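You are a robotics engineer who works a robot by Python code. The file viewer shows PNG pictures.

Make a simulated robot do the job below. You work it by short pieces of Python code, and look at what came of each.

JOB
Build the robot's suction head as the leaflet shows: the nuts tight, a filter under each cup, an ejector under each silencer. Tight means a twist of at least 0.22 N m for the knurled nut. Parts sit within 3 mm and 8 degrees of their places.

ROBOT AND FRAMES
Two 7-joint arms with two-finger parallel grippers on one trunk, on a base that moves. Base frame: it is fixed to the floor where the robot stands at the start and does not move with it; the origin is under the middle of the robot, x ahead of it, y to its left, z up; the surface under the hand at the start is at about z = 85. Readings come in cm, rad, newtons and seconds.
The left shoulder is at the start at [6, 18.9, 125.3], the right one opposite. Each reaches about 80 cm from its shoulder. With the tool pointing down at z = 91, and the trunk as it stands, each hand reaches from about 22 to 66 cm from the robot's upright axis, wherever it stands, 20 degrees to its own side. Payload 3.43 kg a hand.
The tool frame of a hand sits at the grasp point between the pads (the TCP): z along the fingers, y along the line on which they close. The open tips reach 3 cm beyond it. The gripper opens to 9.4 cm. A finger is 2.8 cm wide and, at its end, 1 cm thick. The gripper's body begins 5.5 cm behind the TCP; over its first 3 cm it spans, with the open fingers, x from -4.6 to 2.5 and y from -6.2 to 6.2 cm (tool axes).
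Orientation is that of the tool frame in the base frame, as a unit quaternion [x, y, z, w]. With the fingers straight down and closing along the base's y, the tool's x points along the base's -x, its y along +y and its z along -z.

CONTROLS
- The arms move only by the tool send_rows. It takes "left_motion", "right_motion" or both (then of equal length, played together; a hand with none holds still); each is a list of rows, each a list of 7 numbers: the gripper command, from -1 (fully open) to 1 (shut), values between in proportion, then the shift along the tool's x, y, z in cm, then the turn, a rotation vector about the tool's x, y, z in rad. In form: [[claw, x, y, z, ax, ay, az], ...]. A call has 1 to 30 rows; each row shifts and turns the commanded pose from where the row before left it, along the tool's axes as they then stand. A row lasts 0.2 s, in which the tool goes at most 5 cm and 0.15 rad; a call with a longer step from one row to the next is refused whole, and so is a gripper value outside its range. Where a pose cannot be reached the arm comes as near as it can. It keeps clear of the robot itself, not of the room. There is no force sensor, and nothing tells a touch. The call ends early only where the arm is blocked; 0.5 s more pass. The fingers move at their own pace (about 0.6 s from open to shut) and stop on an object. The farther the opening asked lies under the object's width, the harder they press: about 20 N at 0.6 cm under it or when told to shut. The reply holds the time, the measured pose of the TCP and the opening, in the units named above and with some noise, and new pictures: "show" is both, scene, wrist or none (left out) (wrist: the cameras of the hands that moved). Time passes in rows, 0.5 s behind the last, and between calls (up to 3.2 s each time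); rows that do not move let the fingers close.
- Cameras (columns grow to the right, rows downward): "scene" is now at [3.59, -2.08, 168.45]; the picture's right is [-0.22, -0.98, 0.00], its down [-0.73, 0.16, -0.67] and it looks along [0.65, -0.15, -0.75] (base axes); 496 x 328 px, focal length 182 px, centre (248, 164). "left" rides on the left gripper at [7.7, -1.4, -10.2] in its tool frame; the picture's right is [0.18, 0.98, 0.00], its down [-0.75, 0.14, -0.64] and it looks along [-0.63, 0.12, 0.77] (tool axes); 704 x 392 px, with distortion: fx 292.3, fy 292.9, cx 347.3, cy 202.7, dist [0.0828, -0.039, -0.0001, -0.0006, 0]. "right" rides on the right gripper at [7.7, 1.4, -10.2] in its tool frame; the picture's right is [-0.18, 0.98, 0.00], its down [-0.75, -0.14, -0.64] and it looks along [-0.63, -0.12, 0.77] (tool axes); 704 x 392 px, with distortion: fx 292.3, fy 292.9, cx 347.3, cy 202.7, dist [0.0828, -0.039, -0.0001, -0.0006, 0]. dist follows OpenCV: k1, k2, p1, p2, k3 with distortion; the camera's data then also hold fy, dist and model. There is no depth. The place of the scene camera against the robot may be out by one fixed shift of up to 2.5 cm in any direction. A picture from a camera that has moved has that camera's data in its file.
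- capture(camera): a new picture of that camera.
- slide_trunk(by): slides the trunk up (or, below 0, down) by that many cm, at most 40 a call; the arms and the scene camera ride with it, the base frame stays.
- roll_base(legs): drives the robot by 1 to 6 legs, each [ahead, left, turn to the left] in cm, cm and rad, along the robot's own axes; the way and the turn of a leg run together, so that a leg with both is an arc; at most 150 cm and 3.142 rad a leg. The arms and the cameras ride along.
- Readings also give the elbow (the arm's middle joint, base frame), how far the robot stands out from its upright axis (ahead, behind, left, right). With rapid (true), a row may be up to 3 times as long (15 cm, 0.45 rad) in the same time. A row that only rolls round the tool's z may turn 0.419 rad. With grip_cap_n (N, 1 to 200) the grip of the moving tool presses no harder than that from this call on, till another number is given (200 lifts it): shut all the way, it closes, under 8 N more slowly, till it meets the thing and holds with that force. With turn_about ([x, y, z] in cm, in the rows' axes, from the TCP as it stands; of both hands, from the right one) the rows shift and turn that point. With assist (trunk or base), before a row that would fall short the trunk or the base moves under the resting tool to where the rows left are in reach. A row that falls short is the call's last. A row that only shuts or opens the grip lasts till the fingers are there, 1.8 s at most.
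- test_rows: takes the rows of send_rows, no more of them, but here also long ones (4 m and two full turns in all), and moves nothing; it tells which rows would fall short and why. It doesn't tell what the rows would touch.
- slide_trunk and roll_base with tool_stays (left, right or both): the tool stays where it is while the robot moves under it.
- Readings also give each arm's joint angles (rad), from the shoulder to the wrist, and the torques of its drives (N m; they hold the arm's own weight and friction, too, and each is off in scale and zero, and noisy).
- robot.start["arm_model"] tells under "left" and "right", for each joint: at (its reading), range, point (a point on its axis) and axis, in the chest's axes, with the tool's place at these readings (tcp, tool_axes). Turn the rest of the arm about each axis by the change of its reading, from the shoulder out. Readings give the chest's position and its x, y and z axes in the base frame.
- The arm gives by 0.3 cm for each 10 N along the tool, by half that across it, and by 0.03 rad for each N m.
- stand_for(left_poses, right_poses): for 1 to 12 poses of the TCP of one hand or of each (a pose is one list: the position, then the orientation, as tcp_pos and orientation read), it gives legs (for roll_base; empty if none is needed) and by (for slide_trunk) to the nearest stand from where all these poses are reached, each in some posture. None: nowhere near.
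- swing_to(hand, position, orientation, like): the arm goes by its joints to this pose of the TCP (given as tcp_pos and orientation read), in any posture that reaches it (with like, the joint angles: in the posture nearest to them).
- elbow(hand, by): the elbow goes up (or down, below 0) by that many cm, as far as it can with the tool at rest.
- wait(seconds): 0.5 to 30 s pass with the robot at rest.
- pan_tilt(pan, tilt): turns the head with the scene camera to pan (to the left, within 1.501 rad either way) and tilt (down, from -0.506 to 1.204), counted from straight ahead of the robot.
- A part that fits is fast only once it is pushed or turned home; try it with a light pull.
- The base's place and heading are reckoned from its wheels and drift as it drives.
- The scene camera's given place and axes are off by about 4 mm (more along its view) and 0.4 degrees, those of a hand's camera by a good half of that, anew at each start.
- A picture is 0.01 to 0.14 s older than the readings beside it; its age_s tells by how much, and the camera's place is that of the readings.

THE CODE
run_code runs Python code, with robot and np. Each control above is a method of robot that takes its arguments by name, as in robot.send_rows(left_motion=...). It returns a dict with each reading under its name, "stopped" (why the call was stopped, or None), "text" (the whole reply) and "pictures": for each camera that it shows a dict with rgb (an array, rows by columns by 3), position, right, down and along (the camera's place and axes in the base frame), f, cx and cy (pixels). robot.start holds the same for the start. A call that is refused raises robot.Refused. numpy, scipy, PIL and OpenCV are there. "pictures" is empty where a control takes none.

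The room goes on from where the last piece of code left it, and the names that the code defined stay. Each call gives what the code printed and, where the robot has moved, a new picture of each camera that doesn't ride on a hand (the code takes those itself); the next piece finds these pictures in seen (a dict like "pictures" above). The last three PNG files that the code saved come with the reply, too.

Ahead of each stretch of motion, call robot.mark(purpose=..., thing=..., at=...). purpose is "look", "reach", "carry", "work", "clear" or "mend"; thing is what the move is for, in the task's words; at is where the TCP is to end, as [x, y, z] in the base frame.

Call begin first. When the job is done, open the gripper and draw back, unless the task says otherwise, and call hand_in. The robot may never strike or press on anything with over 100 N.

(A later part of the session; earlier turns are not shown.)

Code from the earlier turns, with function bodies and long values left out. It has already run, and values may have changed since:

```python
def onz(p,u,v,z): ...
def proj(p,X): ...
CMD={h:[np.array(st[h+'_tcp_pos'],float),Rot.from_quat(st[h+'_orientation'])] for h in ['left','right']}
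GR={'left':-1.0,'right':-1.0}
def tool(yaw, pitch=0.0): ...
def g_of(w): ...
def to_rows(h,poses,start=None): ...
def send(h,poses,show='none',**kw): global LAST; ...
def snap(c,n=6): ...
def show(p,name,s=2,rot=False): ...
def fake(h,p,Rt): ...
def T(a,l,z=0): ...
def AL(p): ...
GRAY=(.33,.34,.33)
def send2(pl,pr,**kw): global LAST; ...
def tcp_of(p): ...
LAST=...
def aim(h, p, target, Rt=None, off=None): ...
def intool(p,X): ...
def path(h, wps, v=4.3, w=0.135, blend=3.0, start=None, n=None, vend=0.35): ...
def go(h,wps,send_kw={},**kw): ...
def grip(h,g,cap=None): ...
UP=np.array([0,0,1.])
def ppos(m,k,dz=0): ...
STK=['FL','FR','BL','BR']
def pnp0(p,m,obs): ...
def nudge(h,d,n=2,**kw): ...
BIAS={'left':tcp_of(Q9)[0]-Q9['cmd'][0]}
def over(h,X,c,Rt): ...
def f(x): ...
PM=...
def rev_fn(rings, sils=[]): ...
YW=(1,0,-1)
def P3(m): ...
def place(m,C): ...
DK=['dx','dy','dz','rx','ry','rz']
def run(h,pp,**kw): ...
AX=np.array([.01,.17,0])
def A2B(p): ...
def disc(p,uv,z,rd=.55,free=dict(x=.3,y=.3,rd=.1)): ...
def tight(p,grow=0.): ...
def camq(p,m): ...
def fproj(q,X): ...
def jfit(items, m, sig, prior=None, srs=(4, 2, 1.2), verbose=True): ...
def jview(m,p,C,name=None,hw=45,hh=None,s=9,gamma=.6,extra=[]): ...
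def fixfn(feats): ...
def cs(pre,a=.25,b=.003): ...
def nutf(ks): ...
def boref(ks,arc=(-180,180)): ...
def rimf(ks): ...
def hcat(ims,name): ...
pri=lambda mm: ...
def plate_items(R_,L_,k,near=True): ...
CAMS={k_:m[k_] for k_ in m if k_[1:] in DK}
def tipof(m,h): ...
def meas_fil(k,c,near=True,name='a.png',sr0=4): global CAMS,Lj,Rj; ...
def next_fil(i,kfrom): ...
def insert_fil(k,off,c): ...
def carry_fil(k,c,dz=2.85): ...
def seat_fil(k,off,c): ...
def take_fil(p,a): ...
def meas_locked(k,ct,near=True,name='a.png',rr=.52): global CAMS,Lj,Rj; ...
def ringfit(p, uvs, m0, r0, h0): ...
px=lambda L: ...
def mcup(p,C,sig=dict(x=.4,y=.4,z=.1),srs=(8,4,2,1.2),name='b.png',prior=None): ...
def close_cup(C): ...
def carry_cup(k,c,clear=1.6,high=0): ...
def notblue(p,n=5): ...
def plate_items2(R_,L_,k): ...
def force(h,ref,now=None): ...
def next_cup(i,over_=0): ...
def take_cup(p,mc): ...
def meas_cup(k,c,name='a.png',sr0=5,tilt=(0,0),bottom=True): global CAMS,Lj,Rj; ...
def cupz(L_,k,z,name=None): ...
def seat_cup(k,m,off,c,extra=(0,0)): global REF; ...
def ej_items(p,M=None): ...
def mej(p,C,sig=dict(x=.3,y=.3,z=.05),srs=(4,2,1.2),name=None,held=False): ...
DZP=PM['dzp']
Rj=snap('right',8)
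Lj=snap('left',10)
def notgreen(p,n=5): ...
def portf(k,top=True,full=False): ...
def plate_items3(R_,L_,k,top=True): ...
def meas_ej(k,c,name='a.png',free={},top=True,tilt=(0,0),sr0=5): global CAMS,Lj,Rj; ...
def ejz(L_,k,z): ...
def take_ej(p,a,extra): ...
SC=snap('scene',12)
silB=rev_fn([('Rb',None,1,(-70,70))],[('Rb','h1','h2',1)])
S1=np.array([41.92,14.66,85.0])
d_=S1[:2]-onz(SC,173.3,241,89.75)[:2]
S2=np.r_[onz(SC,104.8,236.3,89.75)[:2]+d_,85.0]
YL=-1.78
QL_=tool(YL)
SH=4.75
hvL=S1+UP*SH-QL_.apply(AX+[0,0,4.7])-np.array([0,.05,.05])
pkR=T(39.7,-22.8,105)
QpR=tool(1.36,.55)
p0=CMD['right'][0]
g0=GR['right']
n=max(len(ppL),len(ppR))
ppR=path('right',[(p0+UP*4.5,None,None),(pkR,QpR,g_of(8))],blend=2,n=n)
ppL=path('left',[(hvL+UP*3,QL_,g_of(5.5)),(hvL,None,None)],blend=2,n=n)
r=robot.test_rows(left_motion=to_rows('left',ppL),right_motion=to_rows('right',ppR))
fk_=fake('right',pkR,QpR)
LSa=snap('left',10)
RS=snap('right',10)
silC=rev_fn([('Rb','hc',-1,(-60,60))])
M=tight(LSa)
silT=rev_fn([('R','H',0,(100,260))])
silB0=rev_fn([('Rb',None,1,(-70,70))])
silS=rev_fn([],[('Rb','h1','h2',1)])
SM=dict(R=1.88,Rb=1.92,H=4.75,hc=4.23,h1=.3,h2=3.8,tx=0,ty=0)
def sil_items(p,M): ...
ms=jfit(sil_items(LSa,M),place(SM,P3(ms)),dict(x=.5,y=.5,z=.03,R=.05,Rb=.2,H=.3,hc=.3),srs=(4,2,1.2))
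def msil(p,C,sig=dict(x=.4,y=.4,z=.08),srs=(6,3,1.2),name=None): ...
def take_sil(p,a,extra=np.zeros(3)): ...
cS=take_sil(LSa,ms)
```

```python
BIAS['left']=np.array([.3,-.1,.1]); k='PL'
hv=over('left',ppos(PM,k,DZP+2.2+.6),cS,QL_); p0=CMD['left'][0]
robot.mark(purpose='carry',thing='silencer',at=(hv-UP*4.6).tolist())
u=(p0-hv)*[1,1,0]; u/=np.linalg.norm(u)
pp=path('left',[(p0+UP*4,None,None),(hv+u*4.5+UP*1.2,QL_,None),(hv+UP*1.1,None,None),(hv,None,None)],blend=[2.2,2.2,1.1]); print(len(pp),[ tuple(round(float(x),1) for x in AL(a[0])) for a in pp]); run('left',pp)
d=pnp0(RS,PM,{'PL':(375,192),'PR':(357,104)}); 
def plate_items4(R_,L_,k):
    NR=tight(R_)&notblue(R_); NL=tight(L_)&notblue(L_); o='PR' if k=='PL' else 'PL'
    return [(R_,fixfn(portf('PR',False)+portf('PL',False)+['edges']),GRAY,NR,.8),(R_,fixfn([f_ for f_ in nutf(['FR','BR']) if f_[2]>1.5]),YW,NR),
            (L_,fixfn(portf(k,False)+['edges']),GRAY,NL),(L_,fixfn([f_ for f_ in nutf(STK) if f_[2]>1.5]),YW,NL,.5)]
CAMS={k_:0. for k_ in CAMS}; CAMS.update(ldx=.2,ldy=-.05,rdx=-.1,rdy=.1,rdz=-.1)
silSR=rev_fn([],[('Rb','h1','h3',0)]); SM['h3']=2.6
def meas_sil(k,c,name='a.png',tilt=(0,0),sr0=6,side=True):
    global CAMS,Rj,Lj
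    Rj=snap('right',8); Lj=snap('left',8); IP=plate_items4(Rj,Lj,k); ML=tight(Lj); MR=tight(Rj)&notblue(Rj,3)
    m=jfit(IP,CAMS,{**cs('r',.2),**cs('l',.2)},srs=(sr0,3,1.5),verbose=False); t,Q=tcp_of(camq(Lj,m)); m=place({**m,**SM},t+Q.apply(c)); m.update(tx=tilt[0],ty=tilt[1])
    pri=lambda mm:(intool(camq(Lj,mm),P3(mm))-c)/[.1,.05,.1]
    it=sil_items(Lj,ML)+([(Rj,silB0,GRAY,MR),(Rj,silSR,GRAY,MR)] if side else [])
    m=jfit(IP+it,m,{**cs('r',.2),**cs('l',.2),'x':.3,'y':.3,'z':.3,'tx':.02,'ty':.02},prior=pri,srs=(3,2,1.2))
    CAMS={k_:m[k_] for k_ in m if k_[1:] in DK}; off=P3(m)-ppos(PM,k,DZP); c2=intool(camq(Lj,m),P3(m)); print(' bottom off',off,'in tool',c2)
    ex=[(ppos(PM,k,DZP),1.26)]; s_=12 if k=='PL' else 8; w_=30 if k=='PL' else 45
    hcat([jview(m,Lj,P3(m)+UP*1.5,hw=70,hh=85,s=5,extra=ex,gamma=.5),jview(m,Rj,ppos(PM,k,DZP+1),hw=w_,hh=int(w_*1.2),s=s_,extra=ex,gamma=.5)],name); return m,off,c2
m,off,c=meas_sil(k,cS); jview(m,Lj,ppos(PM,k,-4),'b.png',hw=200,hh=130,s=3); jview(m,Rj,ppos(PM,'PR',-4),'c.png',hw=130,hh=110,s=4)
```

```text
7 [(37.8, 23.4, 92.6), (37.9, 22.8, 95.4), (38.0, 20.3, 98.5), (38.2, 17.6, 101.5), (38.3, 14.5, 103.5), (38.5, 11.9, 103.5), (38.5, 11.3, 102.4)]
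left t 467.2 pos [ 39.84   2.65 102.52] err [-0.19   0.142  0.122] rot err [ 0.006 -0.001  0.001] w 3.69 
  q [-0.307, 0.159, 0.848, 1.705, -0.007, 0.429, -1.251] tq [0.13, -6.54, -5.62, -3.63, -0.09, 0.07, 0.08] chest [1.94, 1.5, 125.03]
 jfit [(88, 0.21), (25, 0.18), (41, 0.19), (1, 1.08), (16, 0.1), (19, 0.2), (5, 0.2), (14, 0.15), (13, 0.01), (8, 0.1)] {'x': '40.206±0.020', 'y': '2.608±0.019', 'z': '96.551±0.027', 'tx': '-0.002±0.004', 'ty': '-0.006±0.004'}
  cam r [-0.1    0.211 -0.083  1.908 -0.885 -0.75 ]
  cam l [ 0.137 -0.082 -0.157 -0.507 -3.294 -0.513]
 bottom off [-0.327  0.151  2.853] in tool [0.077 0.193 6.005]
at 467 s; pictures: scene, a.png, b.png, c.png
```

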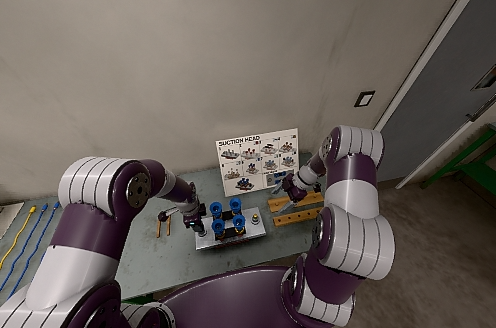

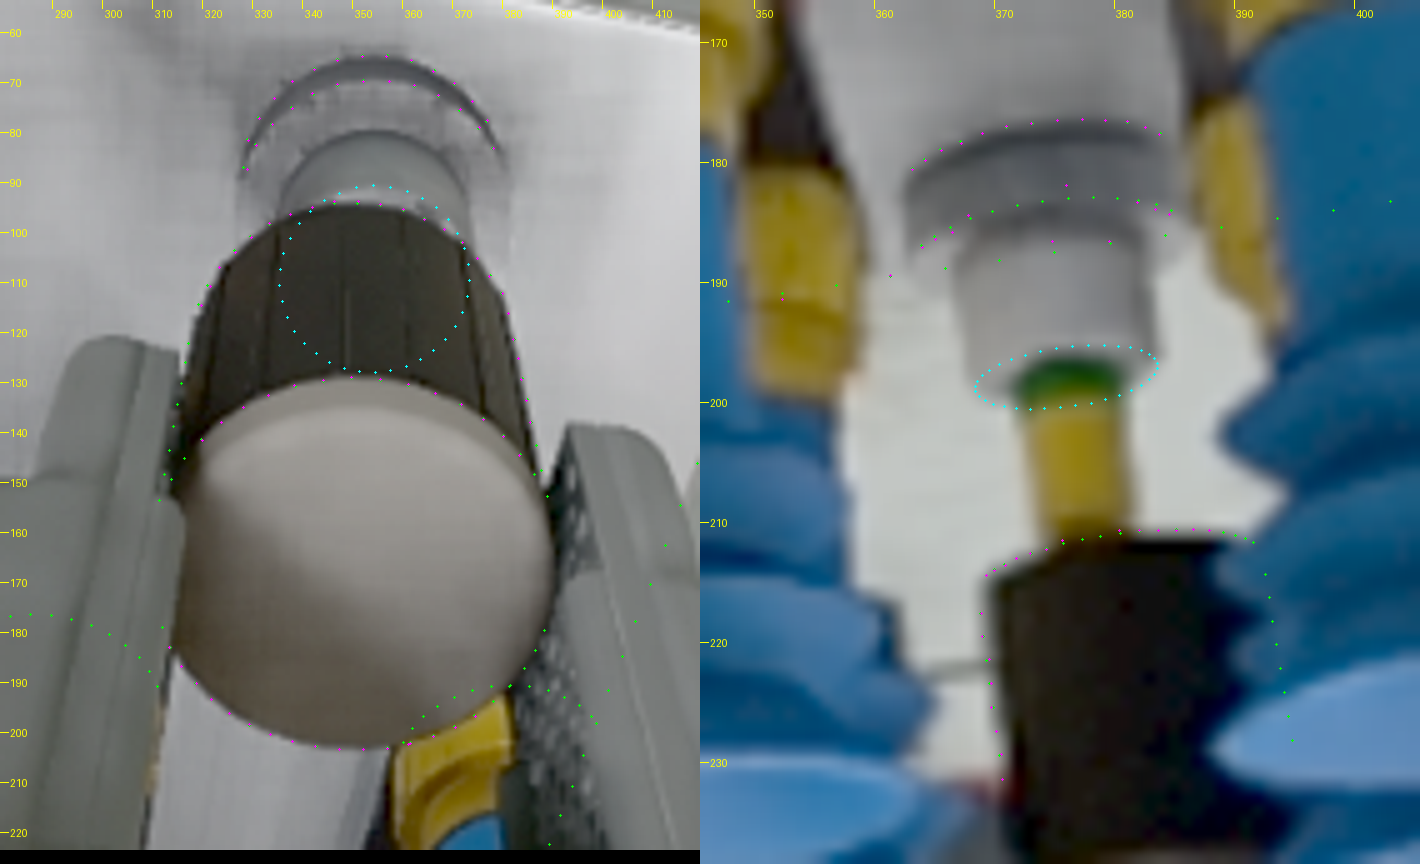

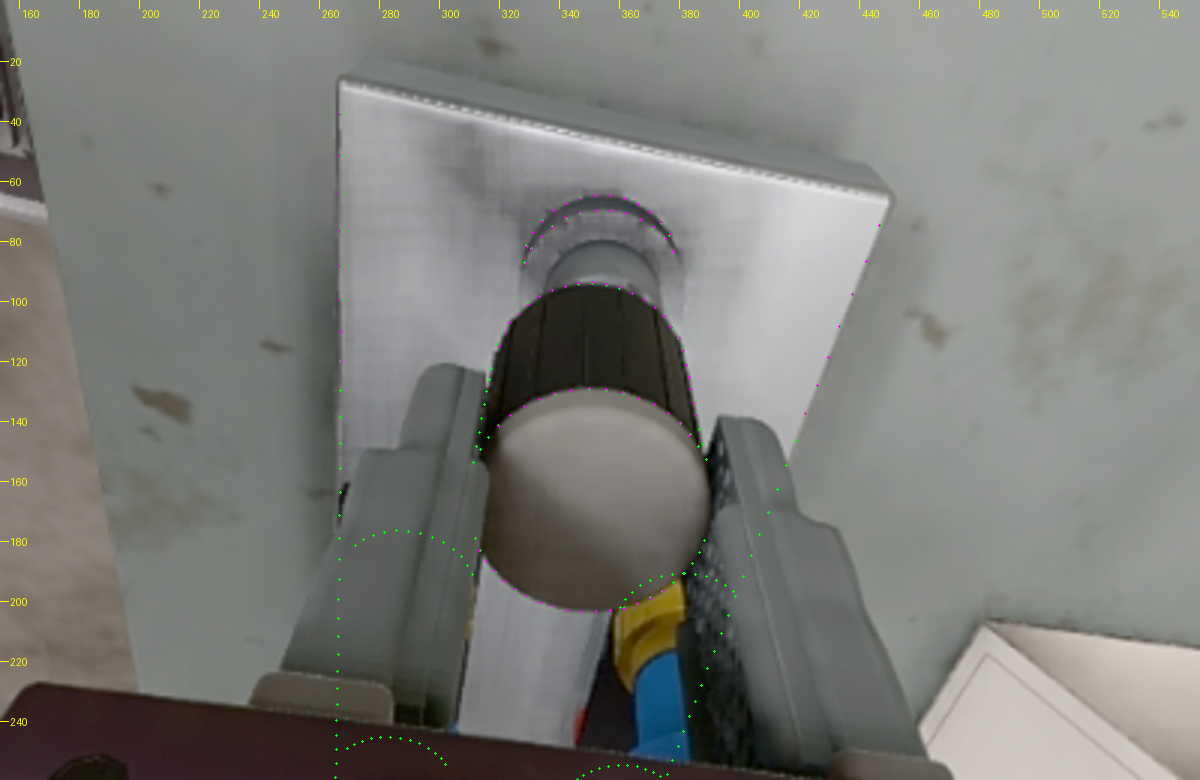

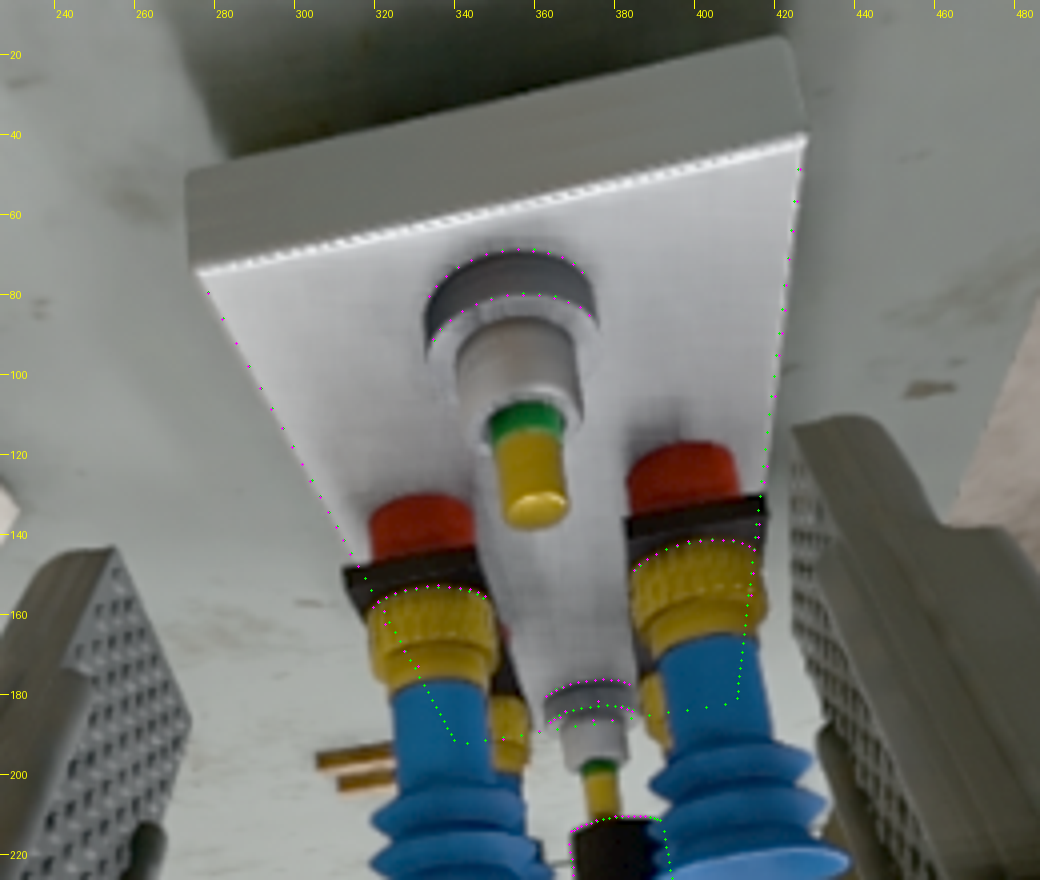

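```python
REF=LAST; p0=CMD['left'][0]; lat=np.array([.2,-.08,0])
go('left',[(p0+lat-UP*.35,None,None),(p0+lat+UP*(.45-off[2]),None,None)],v=.9,blend=.2); F=force('left',REF)
m,off,c=meas_sil(k,c,tilt=(m['tx'],m['ty']),sr0=4)
```

```text
left t 468.5 pos [ 40.14   2.43 100.13] err [-0.09   0.002  0.135] rot err [ 0.006 -0.001  0.001] w 3.69 
  q [-0.309, 0.229, 0.873, 1.662, -0.009, 0.377, -1.246] tq [-0.86, -6.83, -5.14, -3.44, -0.11, 0.05, 0.09] chest [1.93, 1.49, 125.03]
  force on the part ~ [-0.3 -0.8 -0.8]
 jfit [(89, 0.2), (26, 0.15), (41, 0.19), (6, 0.65), (16, 0.09), (18, 0.23), (5, 0.18), (14, 0.15), (19, 0.11), (11, 0.18)] {'x': '40.426±0.017', 'y': '2.364±0.016', 'z': '94.158±0.024', 'tx': '-0.003±0.004', 'ty': '-0.006±0.004'}
  cam r [-0.105  0.218 -0.069  1.872 -0.221 -0.467]
  cam l [ 0.118 -0.049  0.055 -1.254 -3.318  0.397]
 bottom off [-0.107 -0.094  0.461] in tool [0.08  0.188 6.014]
at 469 s; pictures: scene, a.png
```

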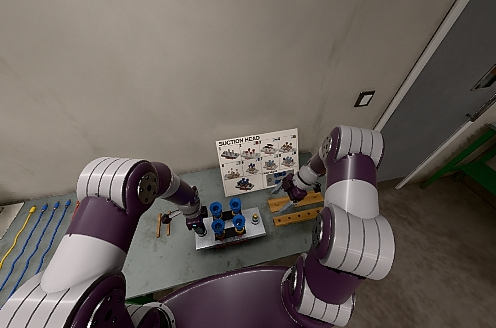

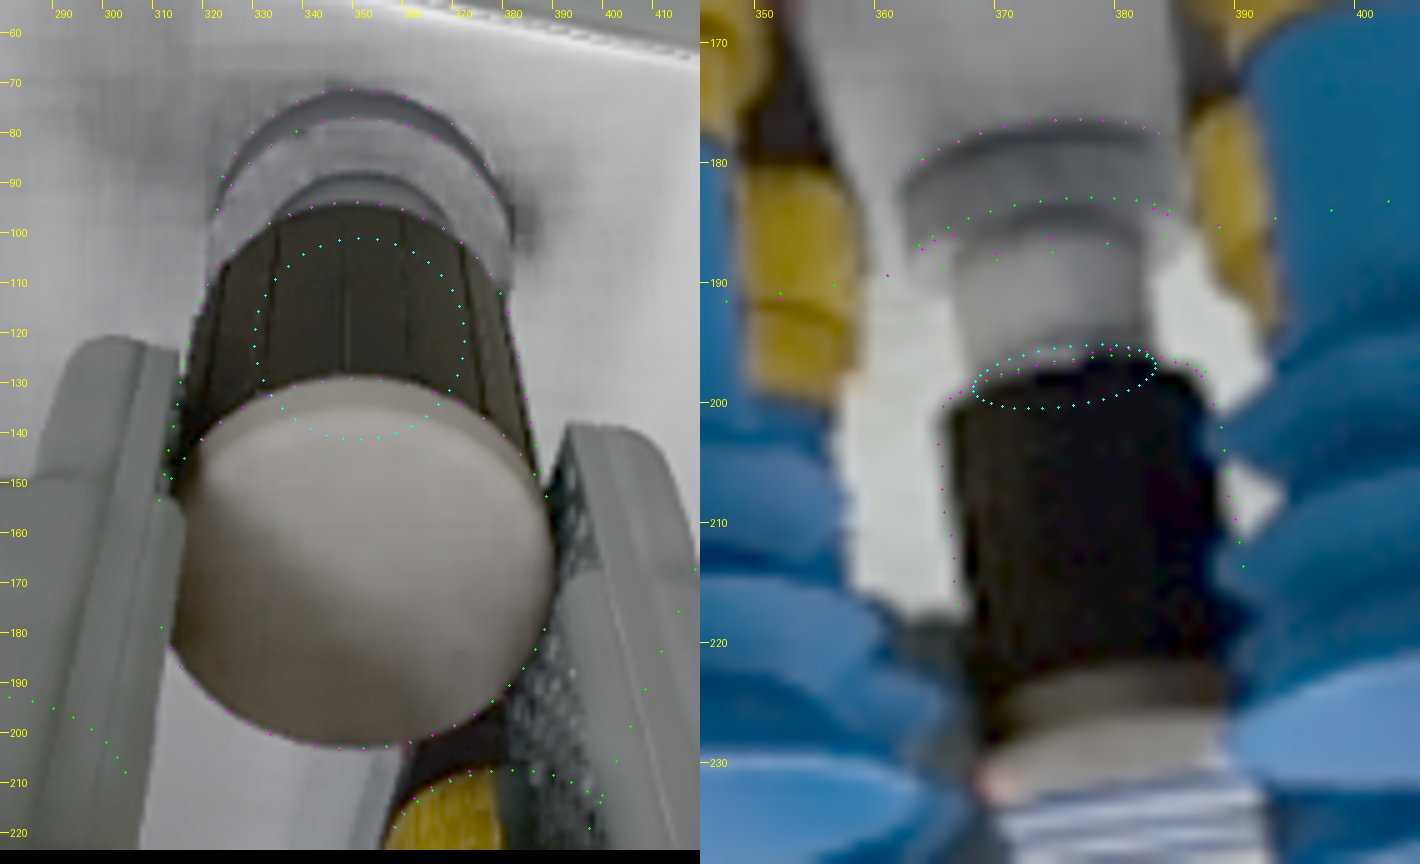

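```python
REF=LAST; p0=CMD['left'][0]; lat=np.array([.09,.09,0])
go('left',[(p0+lat-UP*.2,None,None),(p0+lat+UP*(-.7-off[2]),None,None)],v=.5,blend=.1); F=force('left',REF)
m,off,c2=meas_sil(k,c,tilt=(m['tx'],m['ty']),sr0=4)
```

```text
left t 470.3 pos [40.27  2.72 98.93] err [-0.05   0.202  0.095] rot err [0.003 0.003 0.001] w 3.69 
  q [-0.297, 0.264, 0.885, 1.641, 0.005, 0.351, -1.272] tq [0.79, -6.05, -4.9, -4.23, -0.28, -0.16, 0.2] chest [2.03, 1.37, 124.94]
  force on the part ~ [ 2.3  2.8 -2.2]
 jfit [(85, 0.2), (26, 0.17), (39, 0.2), (7, 0.48), (16, 0.18), (19, 0.13), (6, 0.17), (14, 0.11), (19, 0.2), (14, 0.2)] {'x': '40.597±0.015', 'y': '2.506±0.015', 'z': '92.933±0.024', 'tx': '-0.013±0.004', 'ty': '-0.003±0.004'}
  cam r [-0.203  0.072 -0.011  4.233  0.19  -1.635]
  cam l [ 0.023  0.003  0.    -0.397 -2.976  1.081]
 bottom off [ 0.064  0.049 -0.765] in tool [0.033 0.192 6.026]
at 470 s; pictures: scene, a.png
```

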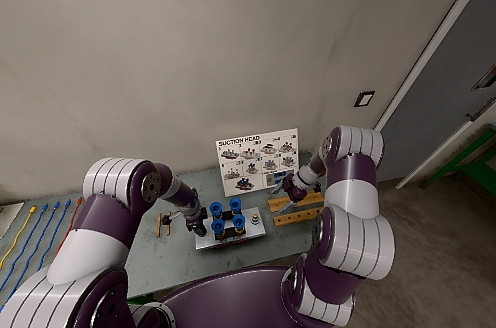

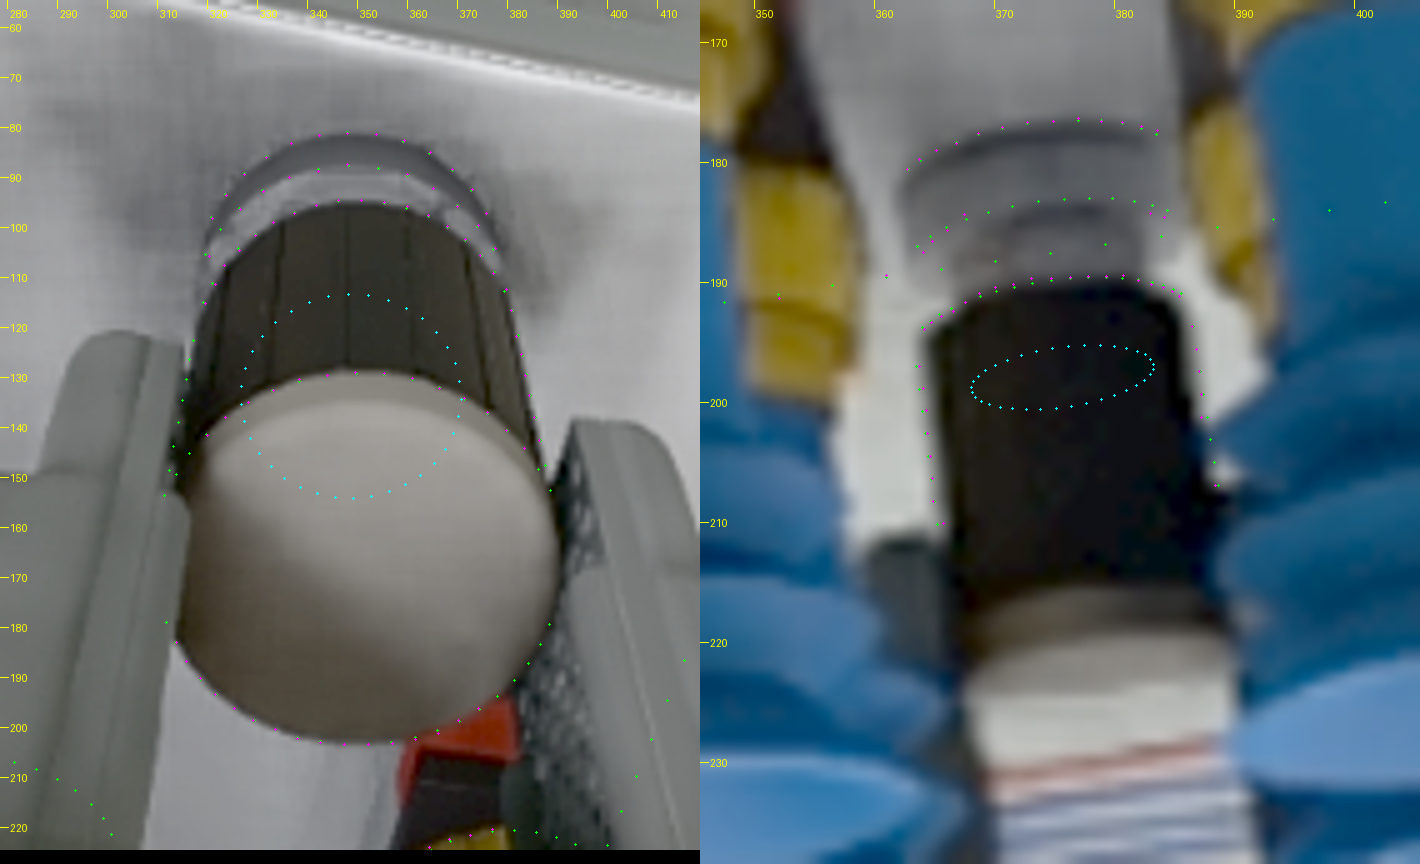

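```python
robot.mark(purpose='work',thing='silencer',at=(CMD['left'][0]-UP*1.1).tolist())
REF0=REF; REF=LAST; e0=LAST['left_tcp_pos'][2]-CMD['left'][0][2]; p0=CMD['left'][0]; d=1.84+off[2]+.48; lat=np.array([-.05,-.08,0])
send('left',[(p0,QL_,1.0)]+[(p0+lat*s-UP*d*s,QL_,1.0) for s in (.2,.45,.7,.9,1)],grip_cap_n=200); F=force('left',REF0)
m,off,c2=meas_sil(k,c2,tilt=(m['tx'],m['ty']),sr0=3)
```

```text
left t 471.6 pos [40.27  2.63 97.94] err [-0.     0.192  0.66 ] rot err [0.006 0.002 0.001] w 3.69 
  q [-0.302, 0.298, 0.894, 1.618, -0.005, 0.335, -1.257] tq [-1.16, -2.49, -2.46, -2.63, -0.2, -0.86, 0.17] chest [1.8, 1.44, 124.95]
  force on the part ~ [  3.9  -0.8 -17. ]
 jfit [(91, 0.18), (26, 0.18), (37, 0.22), (7, 0.56), (16, 0.11), (18, 0.21), (5, 0.2), (14, 0.16), (19, 0.21), (15, 0.21)] {'x': '40.539±0.014', 'y': '2.444±0.016', 'z': '92.001±0.024', 'tx': '-0.002±0.004', 'ty': '-0.002±0.004'}
  cam r [-0.011  0.186 -0.127  3.31  -1.508 -0.528]
  cam l [ 0.12  -0.18  -0.028 -1.808 -2.56  -0.019]
 bottom off [ 0.006 -0.013 -1.697] in tool [0.067 0.186 6.007]
at 472 s; pictures: scene, a.png
```

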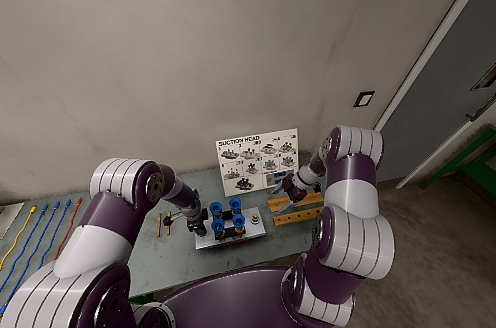

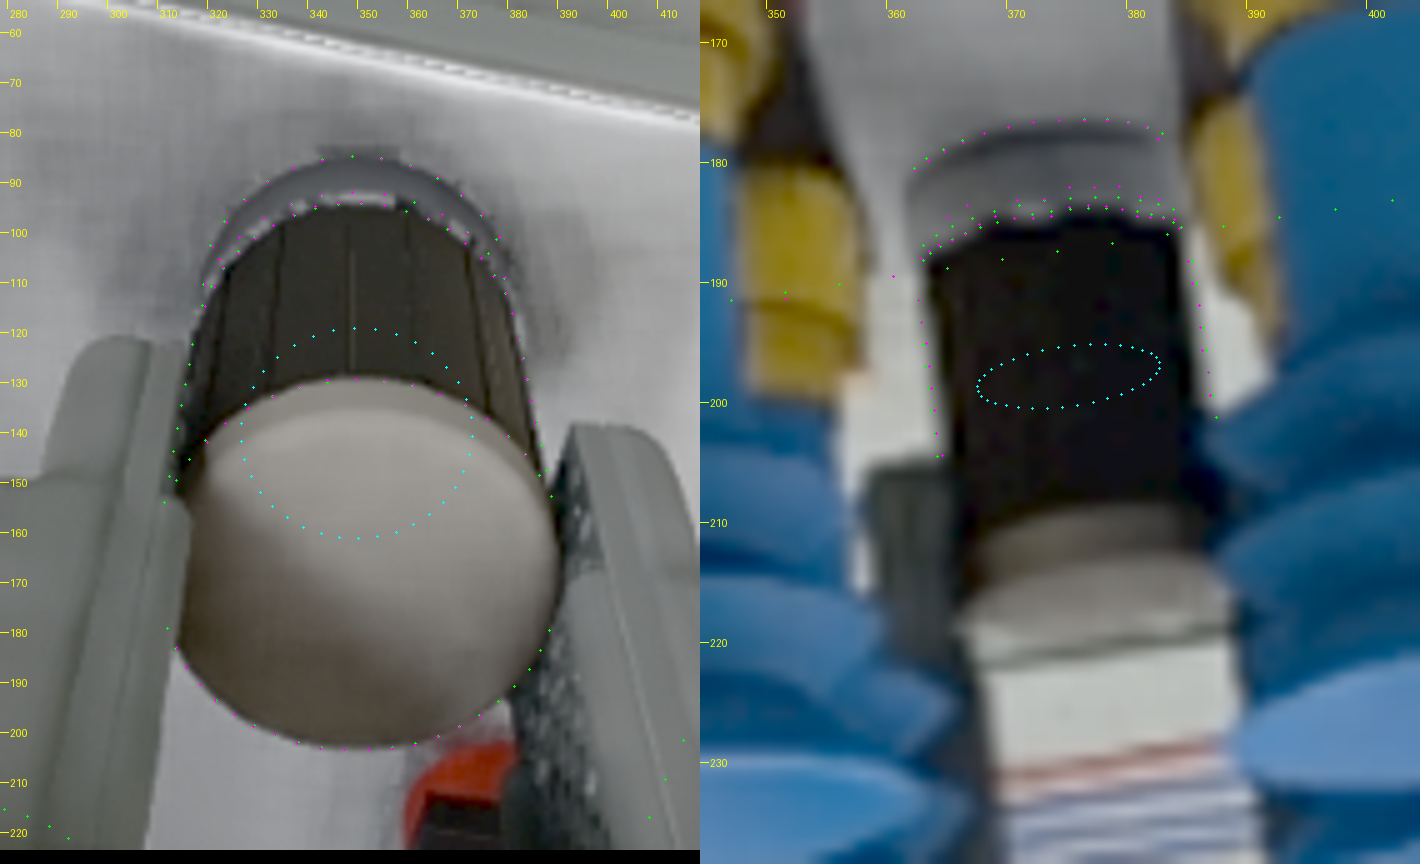

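```python
e1=LAST['left_tcp_pos'][2]-CMD['left'][0][2]
nudge('left',[0,0,e1-e0+.24],n=2); force('left',REF0)
m,off,c2=meas_sil(k,c2,sr0=3)
```

```text
left t 472.3 pos [40.27  2.64 97.94] err [-0.     0.202 -0.145] rot err [0.003 0.003 0.001] w 3.69 
  q [-0.3, 0.286, 0.895, 1.63, -0.002, 0.33, -1.262] tq [2.13, -7.3, -4.98, -2.8, -0.5, 0.41, 0.11] chest [2.18, 1.36, 124.99]
  force on the part ~ [0.4 7.4 2.3]
 jfit [(89, 0.2), (26, 0.11), (38, 0.14), (7, 0.53), (15, 0.14), (18, 0.15), (5, 0.21), (14, 0.15), (19, 0.2), (15, 0.3)] {'x': '40.539±0.014', 'y': '2.455±0.015', 'z': '92.024±0.023', 'tx': '-0.003±0.004', 'ty': '-0.001±0.004'}
  cam r [-0.149  0.07  -0.1    2.382 -1.427  0.614]
  cam l [ 0.132 -0.182 -0.013 -1.722 -2.007  0.046]
 bottom off [ 0.006 -0.002 -1.674] in tool [0.073 0.185 6.   ]
at 472 s; pictures: scene, a.png
```

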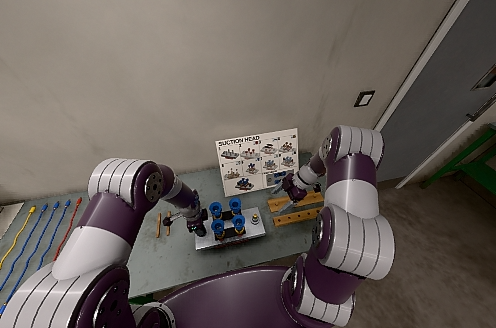

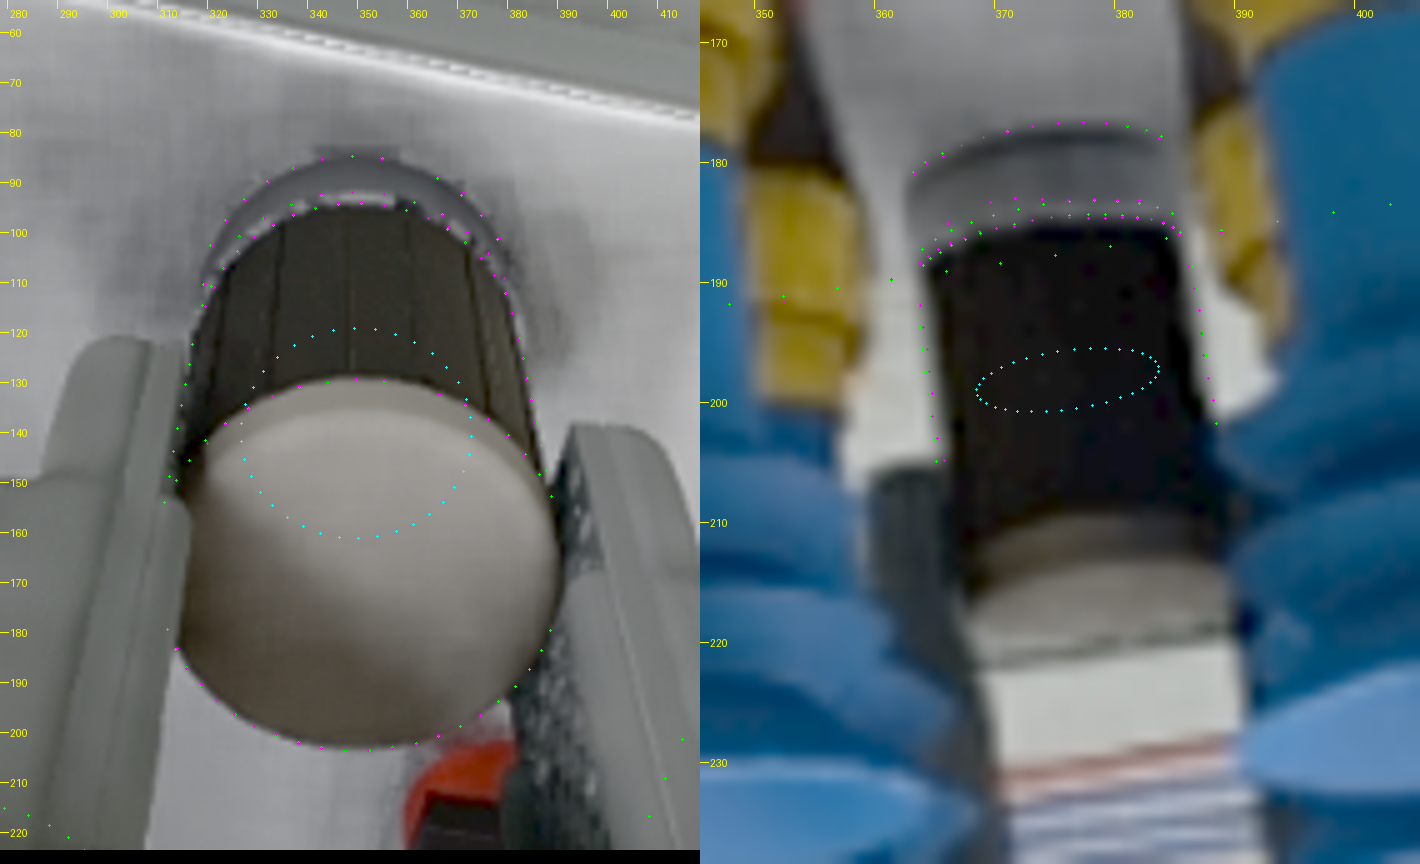

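```python
nudge('left',[0,.06,.11],n=1); force('left',REF0)
m,off,c2=meas_sil(k,c2,sr0=3,name='a.png')
```

```text
left t 472.5 pos [40.26  2.64 97.94] err [-0.01   0.142 -0.255] rot err [ 0.003 -0.     0.001] w 3.69 
  q [-0.3, 0.286, 0.895, 1.63, 0.0, 0.328, -1.262] tq [2.35, -8.29, -5.45, -2.14, -0.45, 1.23, 0.04] chest [2.18, 1.36, 125.01]
  force on the part ~ [-3.4  8.4  9.6]
 jfit [(84, 0.2), (26, 0.11), (38, 0.14), (7, 0.65), (15, 0.12), (19, 0.19), (5, 0.18), (14, 0.14), (19, 0.21), (15, 0.18)] {'x': '40.539±0.014', 'y': '2.453±0.015', 'z': '92.018±0.024', 'tx': '-0.002±0.004', 'ty': '-0.002±0.004'}
  cam r [-0.147  0.068 -0.089  2.717 -0.705 -0.027]
  cam l [ 0.123 -0.184 -0.021 -1.628 -2.175 -0.242]
 bottom off [ 0.006 -0.004 -1.68 ] in tool [0.078 0.185 6.001]
at 473 s; pictures: scene, a.png
```

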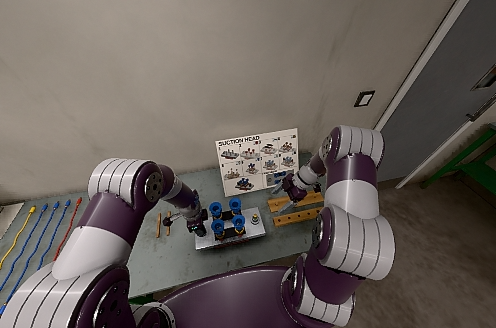

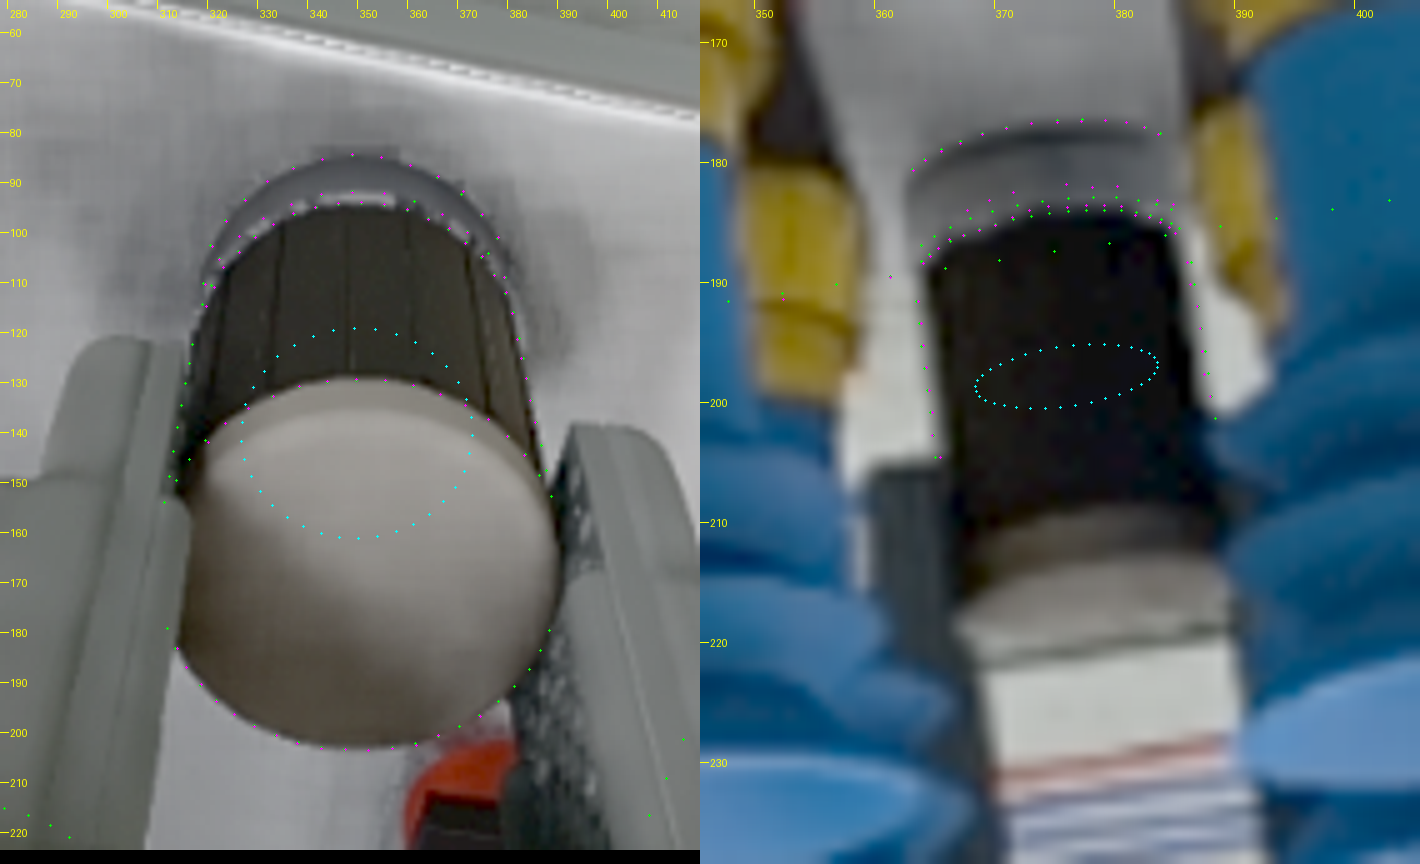

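```python
p0=CMD['left'][0]; robot.mark(purpose='clear',thing='silencer',at=(p0+UP*3.3).tolist())
grip('left',g_of(5.0))
S2=np.array([56.2,41.0,85.0]); hv=S2+UP*SH-QL_.apply(AX+[0,0,4.6])
robot.mark(purpose='reach',thing='silencer',at=(hv-UP*3.2).tolist())
u=(hv-p0)*[1,1,0]; u/=np.linalg.norm(u)
pp=path('left',[(p0+UP*3.3,None,None),(p0+UP*3.3+u*6,None,g_of(5.6)),(hv+UP*2.3,None,None),(hv,None,None)],blend=[1.4,4,2]); print(len(pp),[ tuple(round(float(x),1) for x in AL(a[0])) for a in pp]); run('left',pp)
LSb=snap('left',10); show(LSb,'a.png'); ms=msil(LSb,S2,dict(x=.6,y=.6,z=.08),srs=(14,7,3,1.2),name='b.png')
```

```text
left t 473.3 pos [40.43  2.75 98.29] err [0.16  0.252 0.095] rot err [0.003 0.003 0.001] w 4.98 
  q [-0.298, 0.281, 0.894, 1.634, -0.003, 0.335, -1.262] tq [-0.81, -6.93, -5.13, -3.11, -0.18, 0.13, 0.17] chest [2.13, 1.47, 125.01]
13 [(38.7, 11.3, 99.9), (39.1, 13.3, 101.5), (39.8, 17.4, 101.4), (40.4, 21.5, 100.9), (41.1, 25.6, 100.3), (41.8, 29.7, 99.8), (42.5, 33.8, 99.2), (43.2, 37.9, 98.6), (43.9, 42.0, 98.1), (44.6, 46.0, 97.5), (45.2, 49.9, 97.0), (45.6, 52.2, 95.8), (45.6, 52.4, 94.3)]
left t 477.0 pos [55.78 40.96 94.24] err [-0.252 -0.066 -0.11 ] rot err [0.003 0.003 0.001] w 5.59 
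  q [0.686, 0.92, 0.531, 0.981, -0.002, 0.71, -2.248] tq [-0.83, -10.79, -6.29, -5.17, -0.24, 0.13, 0.2] chest [2.19, 1.68, 125.09]
 jfit [(20, 0.12), (19, 0.12), (16, 0.34), (17, 0.22)] {'x': '56.540±0.006', 'y': '41.133±0.013', 'z': '84.981±0.029'}
 in tool [0.151 0.789 9.244]
at 477 s; pictures: scene, a.png, b.png
```

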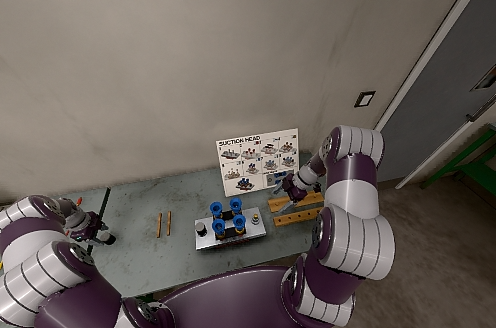

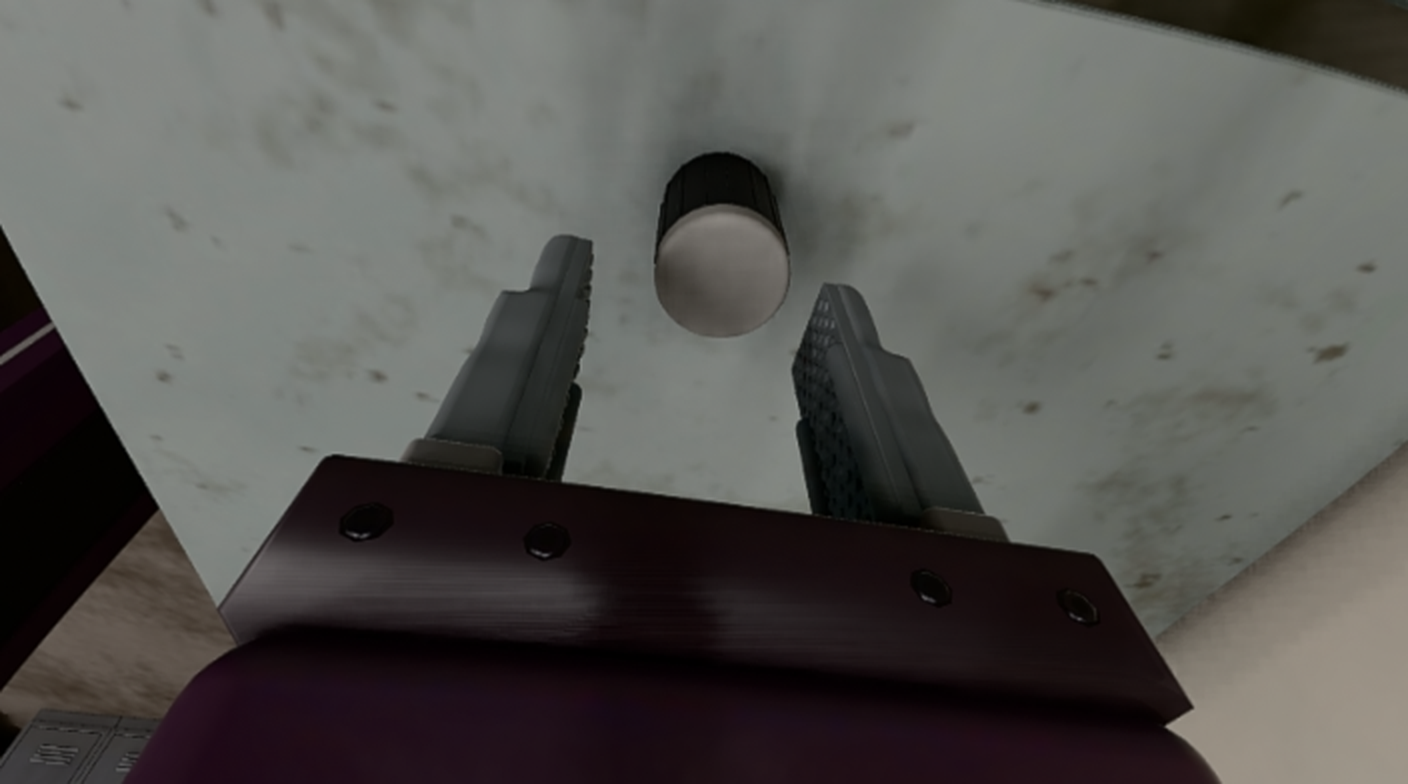

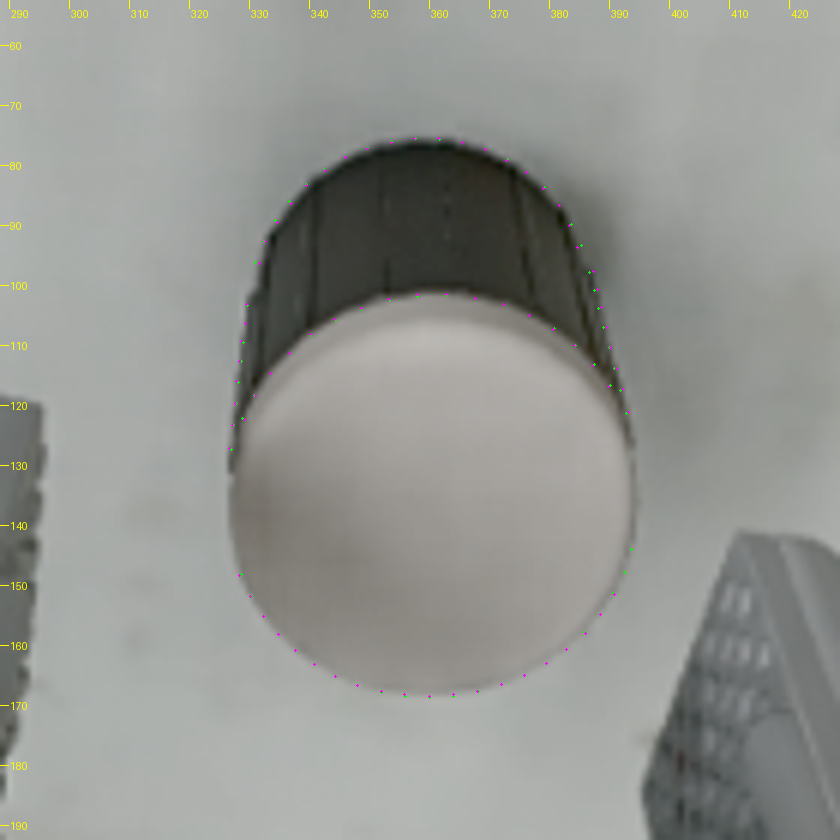

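```python
cS=take_sil(LSb,ms,np.array([-.12,0,0]))
BIAS['left']=np.array([.2,-.08,.1]); k='PR'
hv=over('left',ppos(PM,k,DZP+2.2+.6),cS,QL_); p0=CMD['left'][0]
robot.mark(purpose='carry',thing='silencer',at=(hv-UP*4.5).tolist())
u=(p0-hv)*[1,1,0]; u/=np.linalg.norm(u); top=np.r_[hv[:2],104.2+cS[2]]
pp=path('left',[(p0+UP*4,None,None),(top+u*25,QL_,None),(top,None,None),(hv,None,None)],blend=[2.2,4,2.6]); print(len(pp),[ tuple(round(float(x),1) for x in AL(a[0])) for a in pp]); run('left',pp)
m,off,c=meas_sil(k,cS); jview(m,Lj,ppos(PM,k,-4),'b.png',hw=300,hh=130,s=2)
```

```text
left t 478.3 pos [56.39 41.06 91.22] err [-0.154  0.016 -0.036] rot err [0.    0.003 0.001] w 5.59 
  q [0.681, 1.031, 0.504, 0.904, -0.002, 0.703, -2.243] tq [-0.83, -11.24, -6.18, -5.57, -0.15, 0.23, 0.25] chest [2.19, 1.68, 125.09]
 jfit [(22, 0.09), (19, 0.19), (16, 0.18), (17, 0.11)] {'x': '56.456±0.005', 'y': '41.089±0.012', 'z': '84.936±0.020'}
 in tool [-0.017  0.184  6.253]
left t 479.4 pos [56.34 41.08 91.26] err [-0.204  0.036  0.004] rot err [-0.003 -0.003 -0.001] w 3.73 
  q [0.684, 1.026, 0.506, 0.909, 0.005, 0.698, -2.251] tq [-0.09, -10.74, -6.44, -5.34, -0.15, 0.28, 0.1] chest [2.19, 1.68, 125.09]
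 jfit [(16, 0.09), (19, 0.2), (6, 0.24), (16, 0.19)] {'x': '56.396±0.007', 'y': '41.039±0.011', 'z': '85.007±0.019'}
 in tool [-0.023  0.183  6.286]
21 [(46.1, 52.5, 92.9), (46.0, 51.3, 95.6), (45.6, 47.6, 97.1), (45.1, 43.8, 98.6), (44.7, 40.0, 100.0), (44.3, 36.2, 101.5), (43.9, 32.4, 102.9), (43.4, 28.6, 104.4), (43.0, 24.8, 105.9), (42.6, 21.0, 107.3), (42.2, 17.2, 108.8), (41.7, 13.3, 110.0), (41.3, 9.3, 110.5), (40.8, 5.2, 110.5), (40.4, 1.1, 110.5), (39.9, -2.9, 110.5), (39.5, -7.0, 110.5), (39.0, -11.0, 110.2), (38.9, -12.2, 106.8), (38.9, -12.2, 104.1), (38.9, -12.2, 102.7)]
left t 484.7 pos [ 35.1  -20.22 102.82] err [-0.153  0.257  0.136] rot err [-0.002 -0.001 -0.001] w 3.73 
  q [-0.817, 0.588, 0.571, 1.262, 0.002, 0.716, -0.749] tq [-0.32, -9.37, -6.23, -5.0, -0.16, 0.29, 0.18] chest [1.97, 1.32, 125.06]
 jfit [(73, 0.28), (22, 0.13), (45, 0.2), (2, 1.01), (16, 0.09), (19, 0.1), (6, 0.1), (15, 0.21), (19, 0.11), (16, 0.2)] {'x': '35.317±0.017', 'y': '-20.458±0.016', 'z': '96.477±0.021', 'tx': '-0.001±0.004', 'ty': '-0.005±0.004'}
  cam r [-0.177  0.174 -0.037  1.72   1.34   0.421]
  cam l [ 0.031 -0.144  0.029 -0.929 -2.643  0.331]
 bottom off [-0.31   0.159  2.779] in tool [-0.044  0.188  6.302]
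at 485 s; pictures: scene, c.png, a.png, b.png
```

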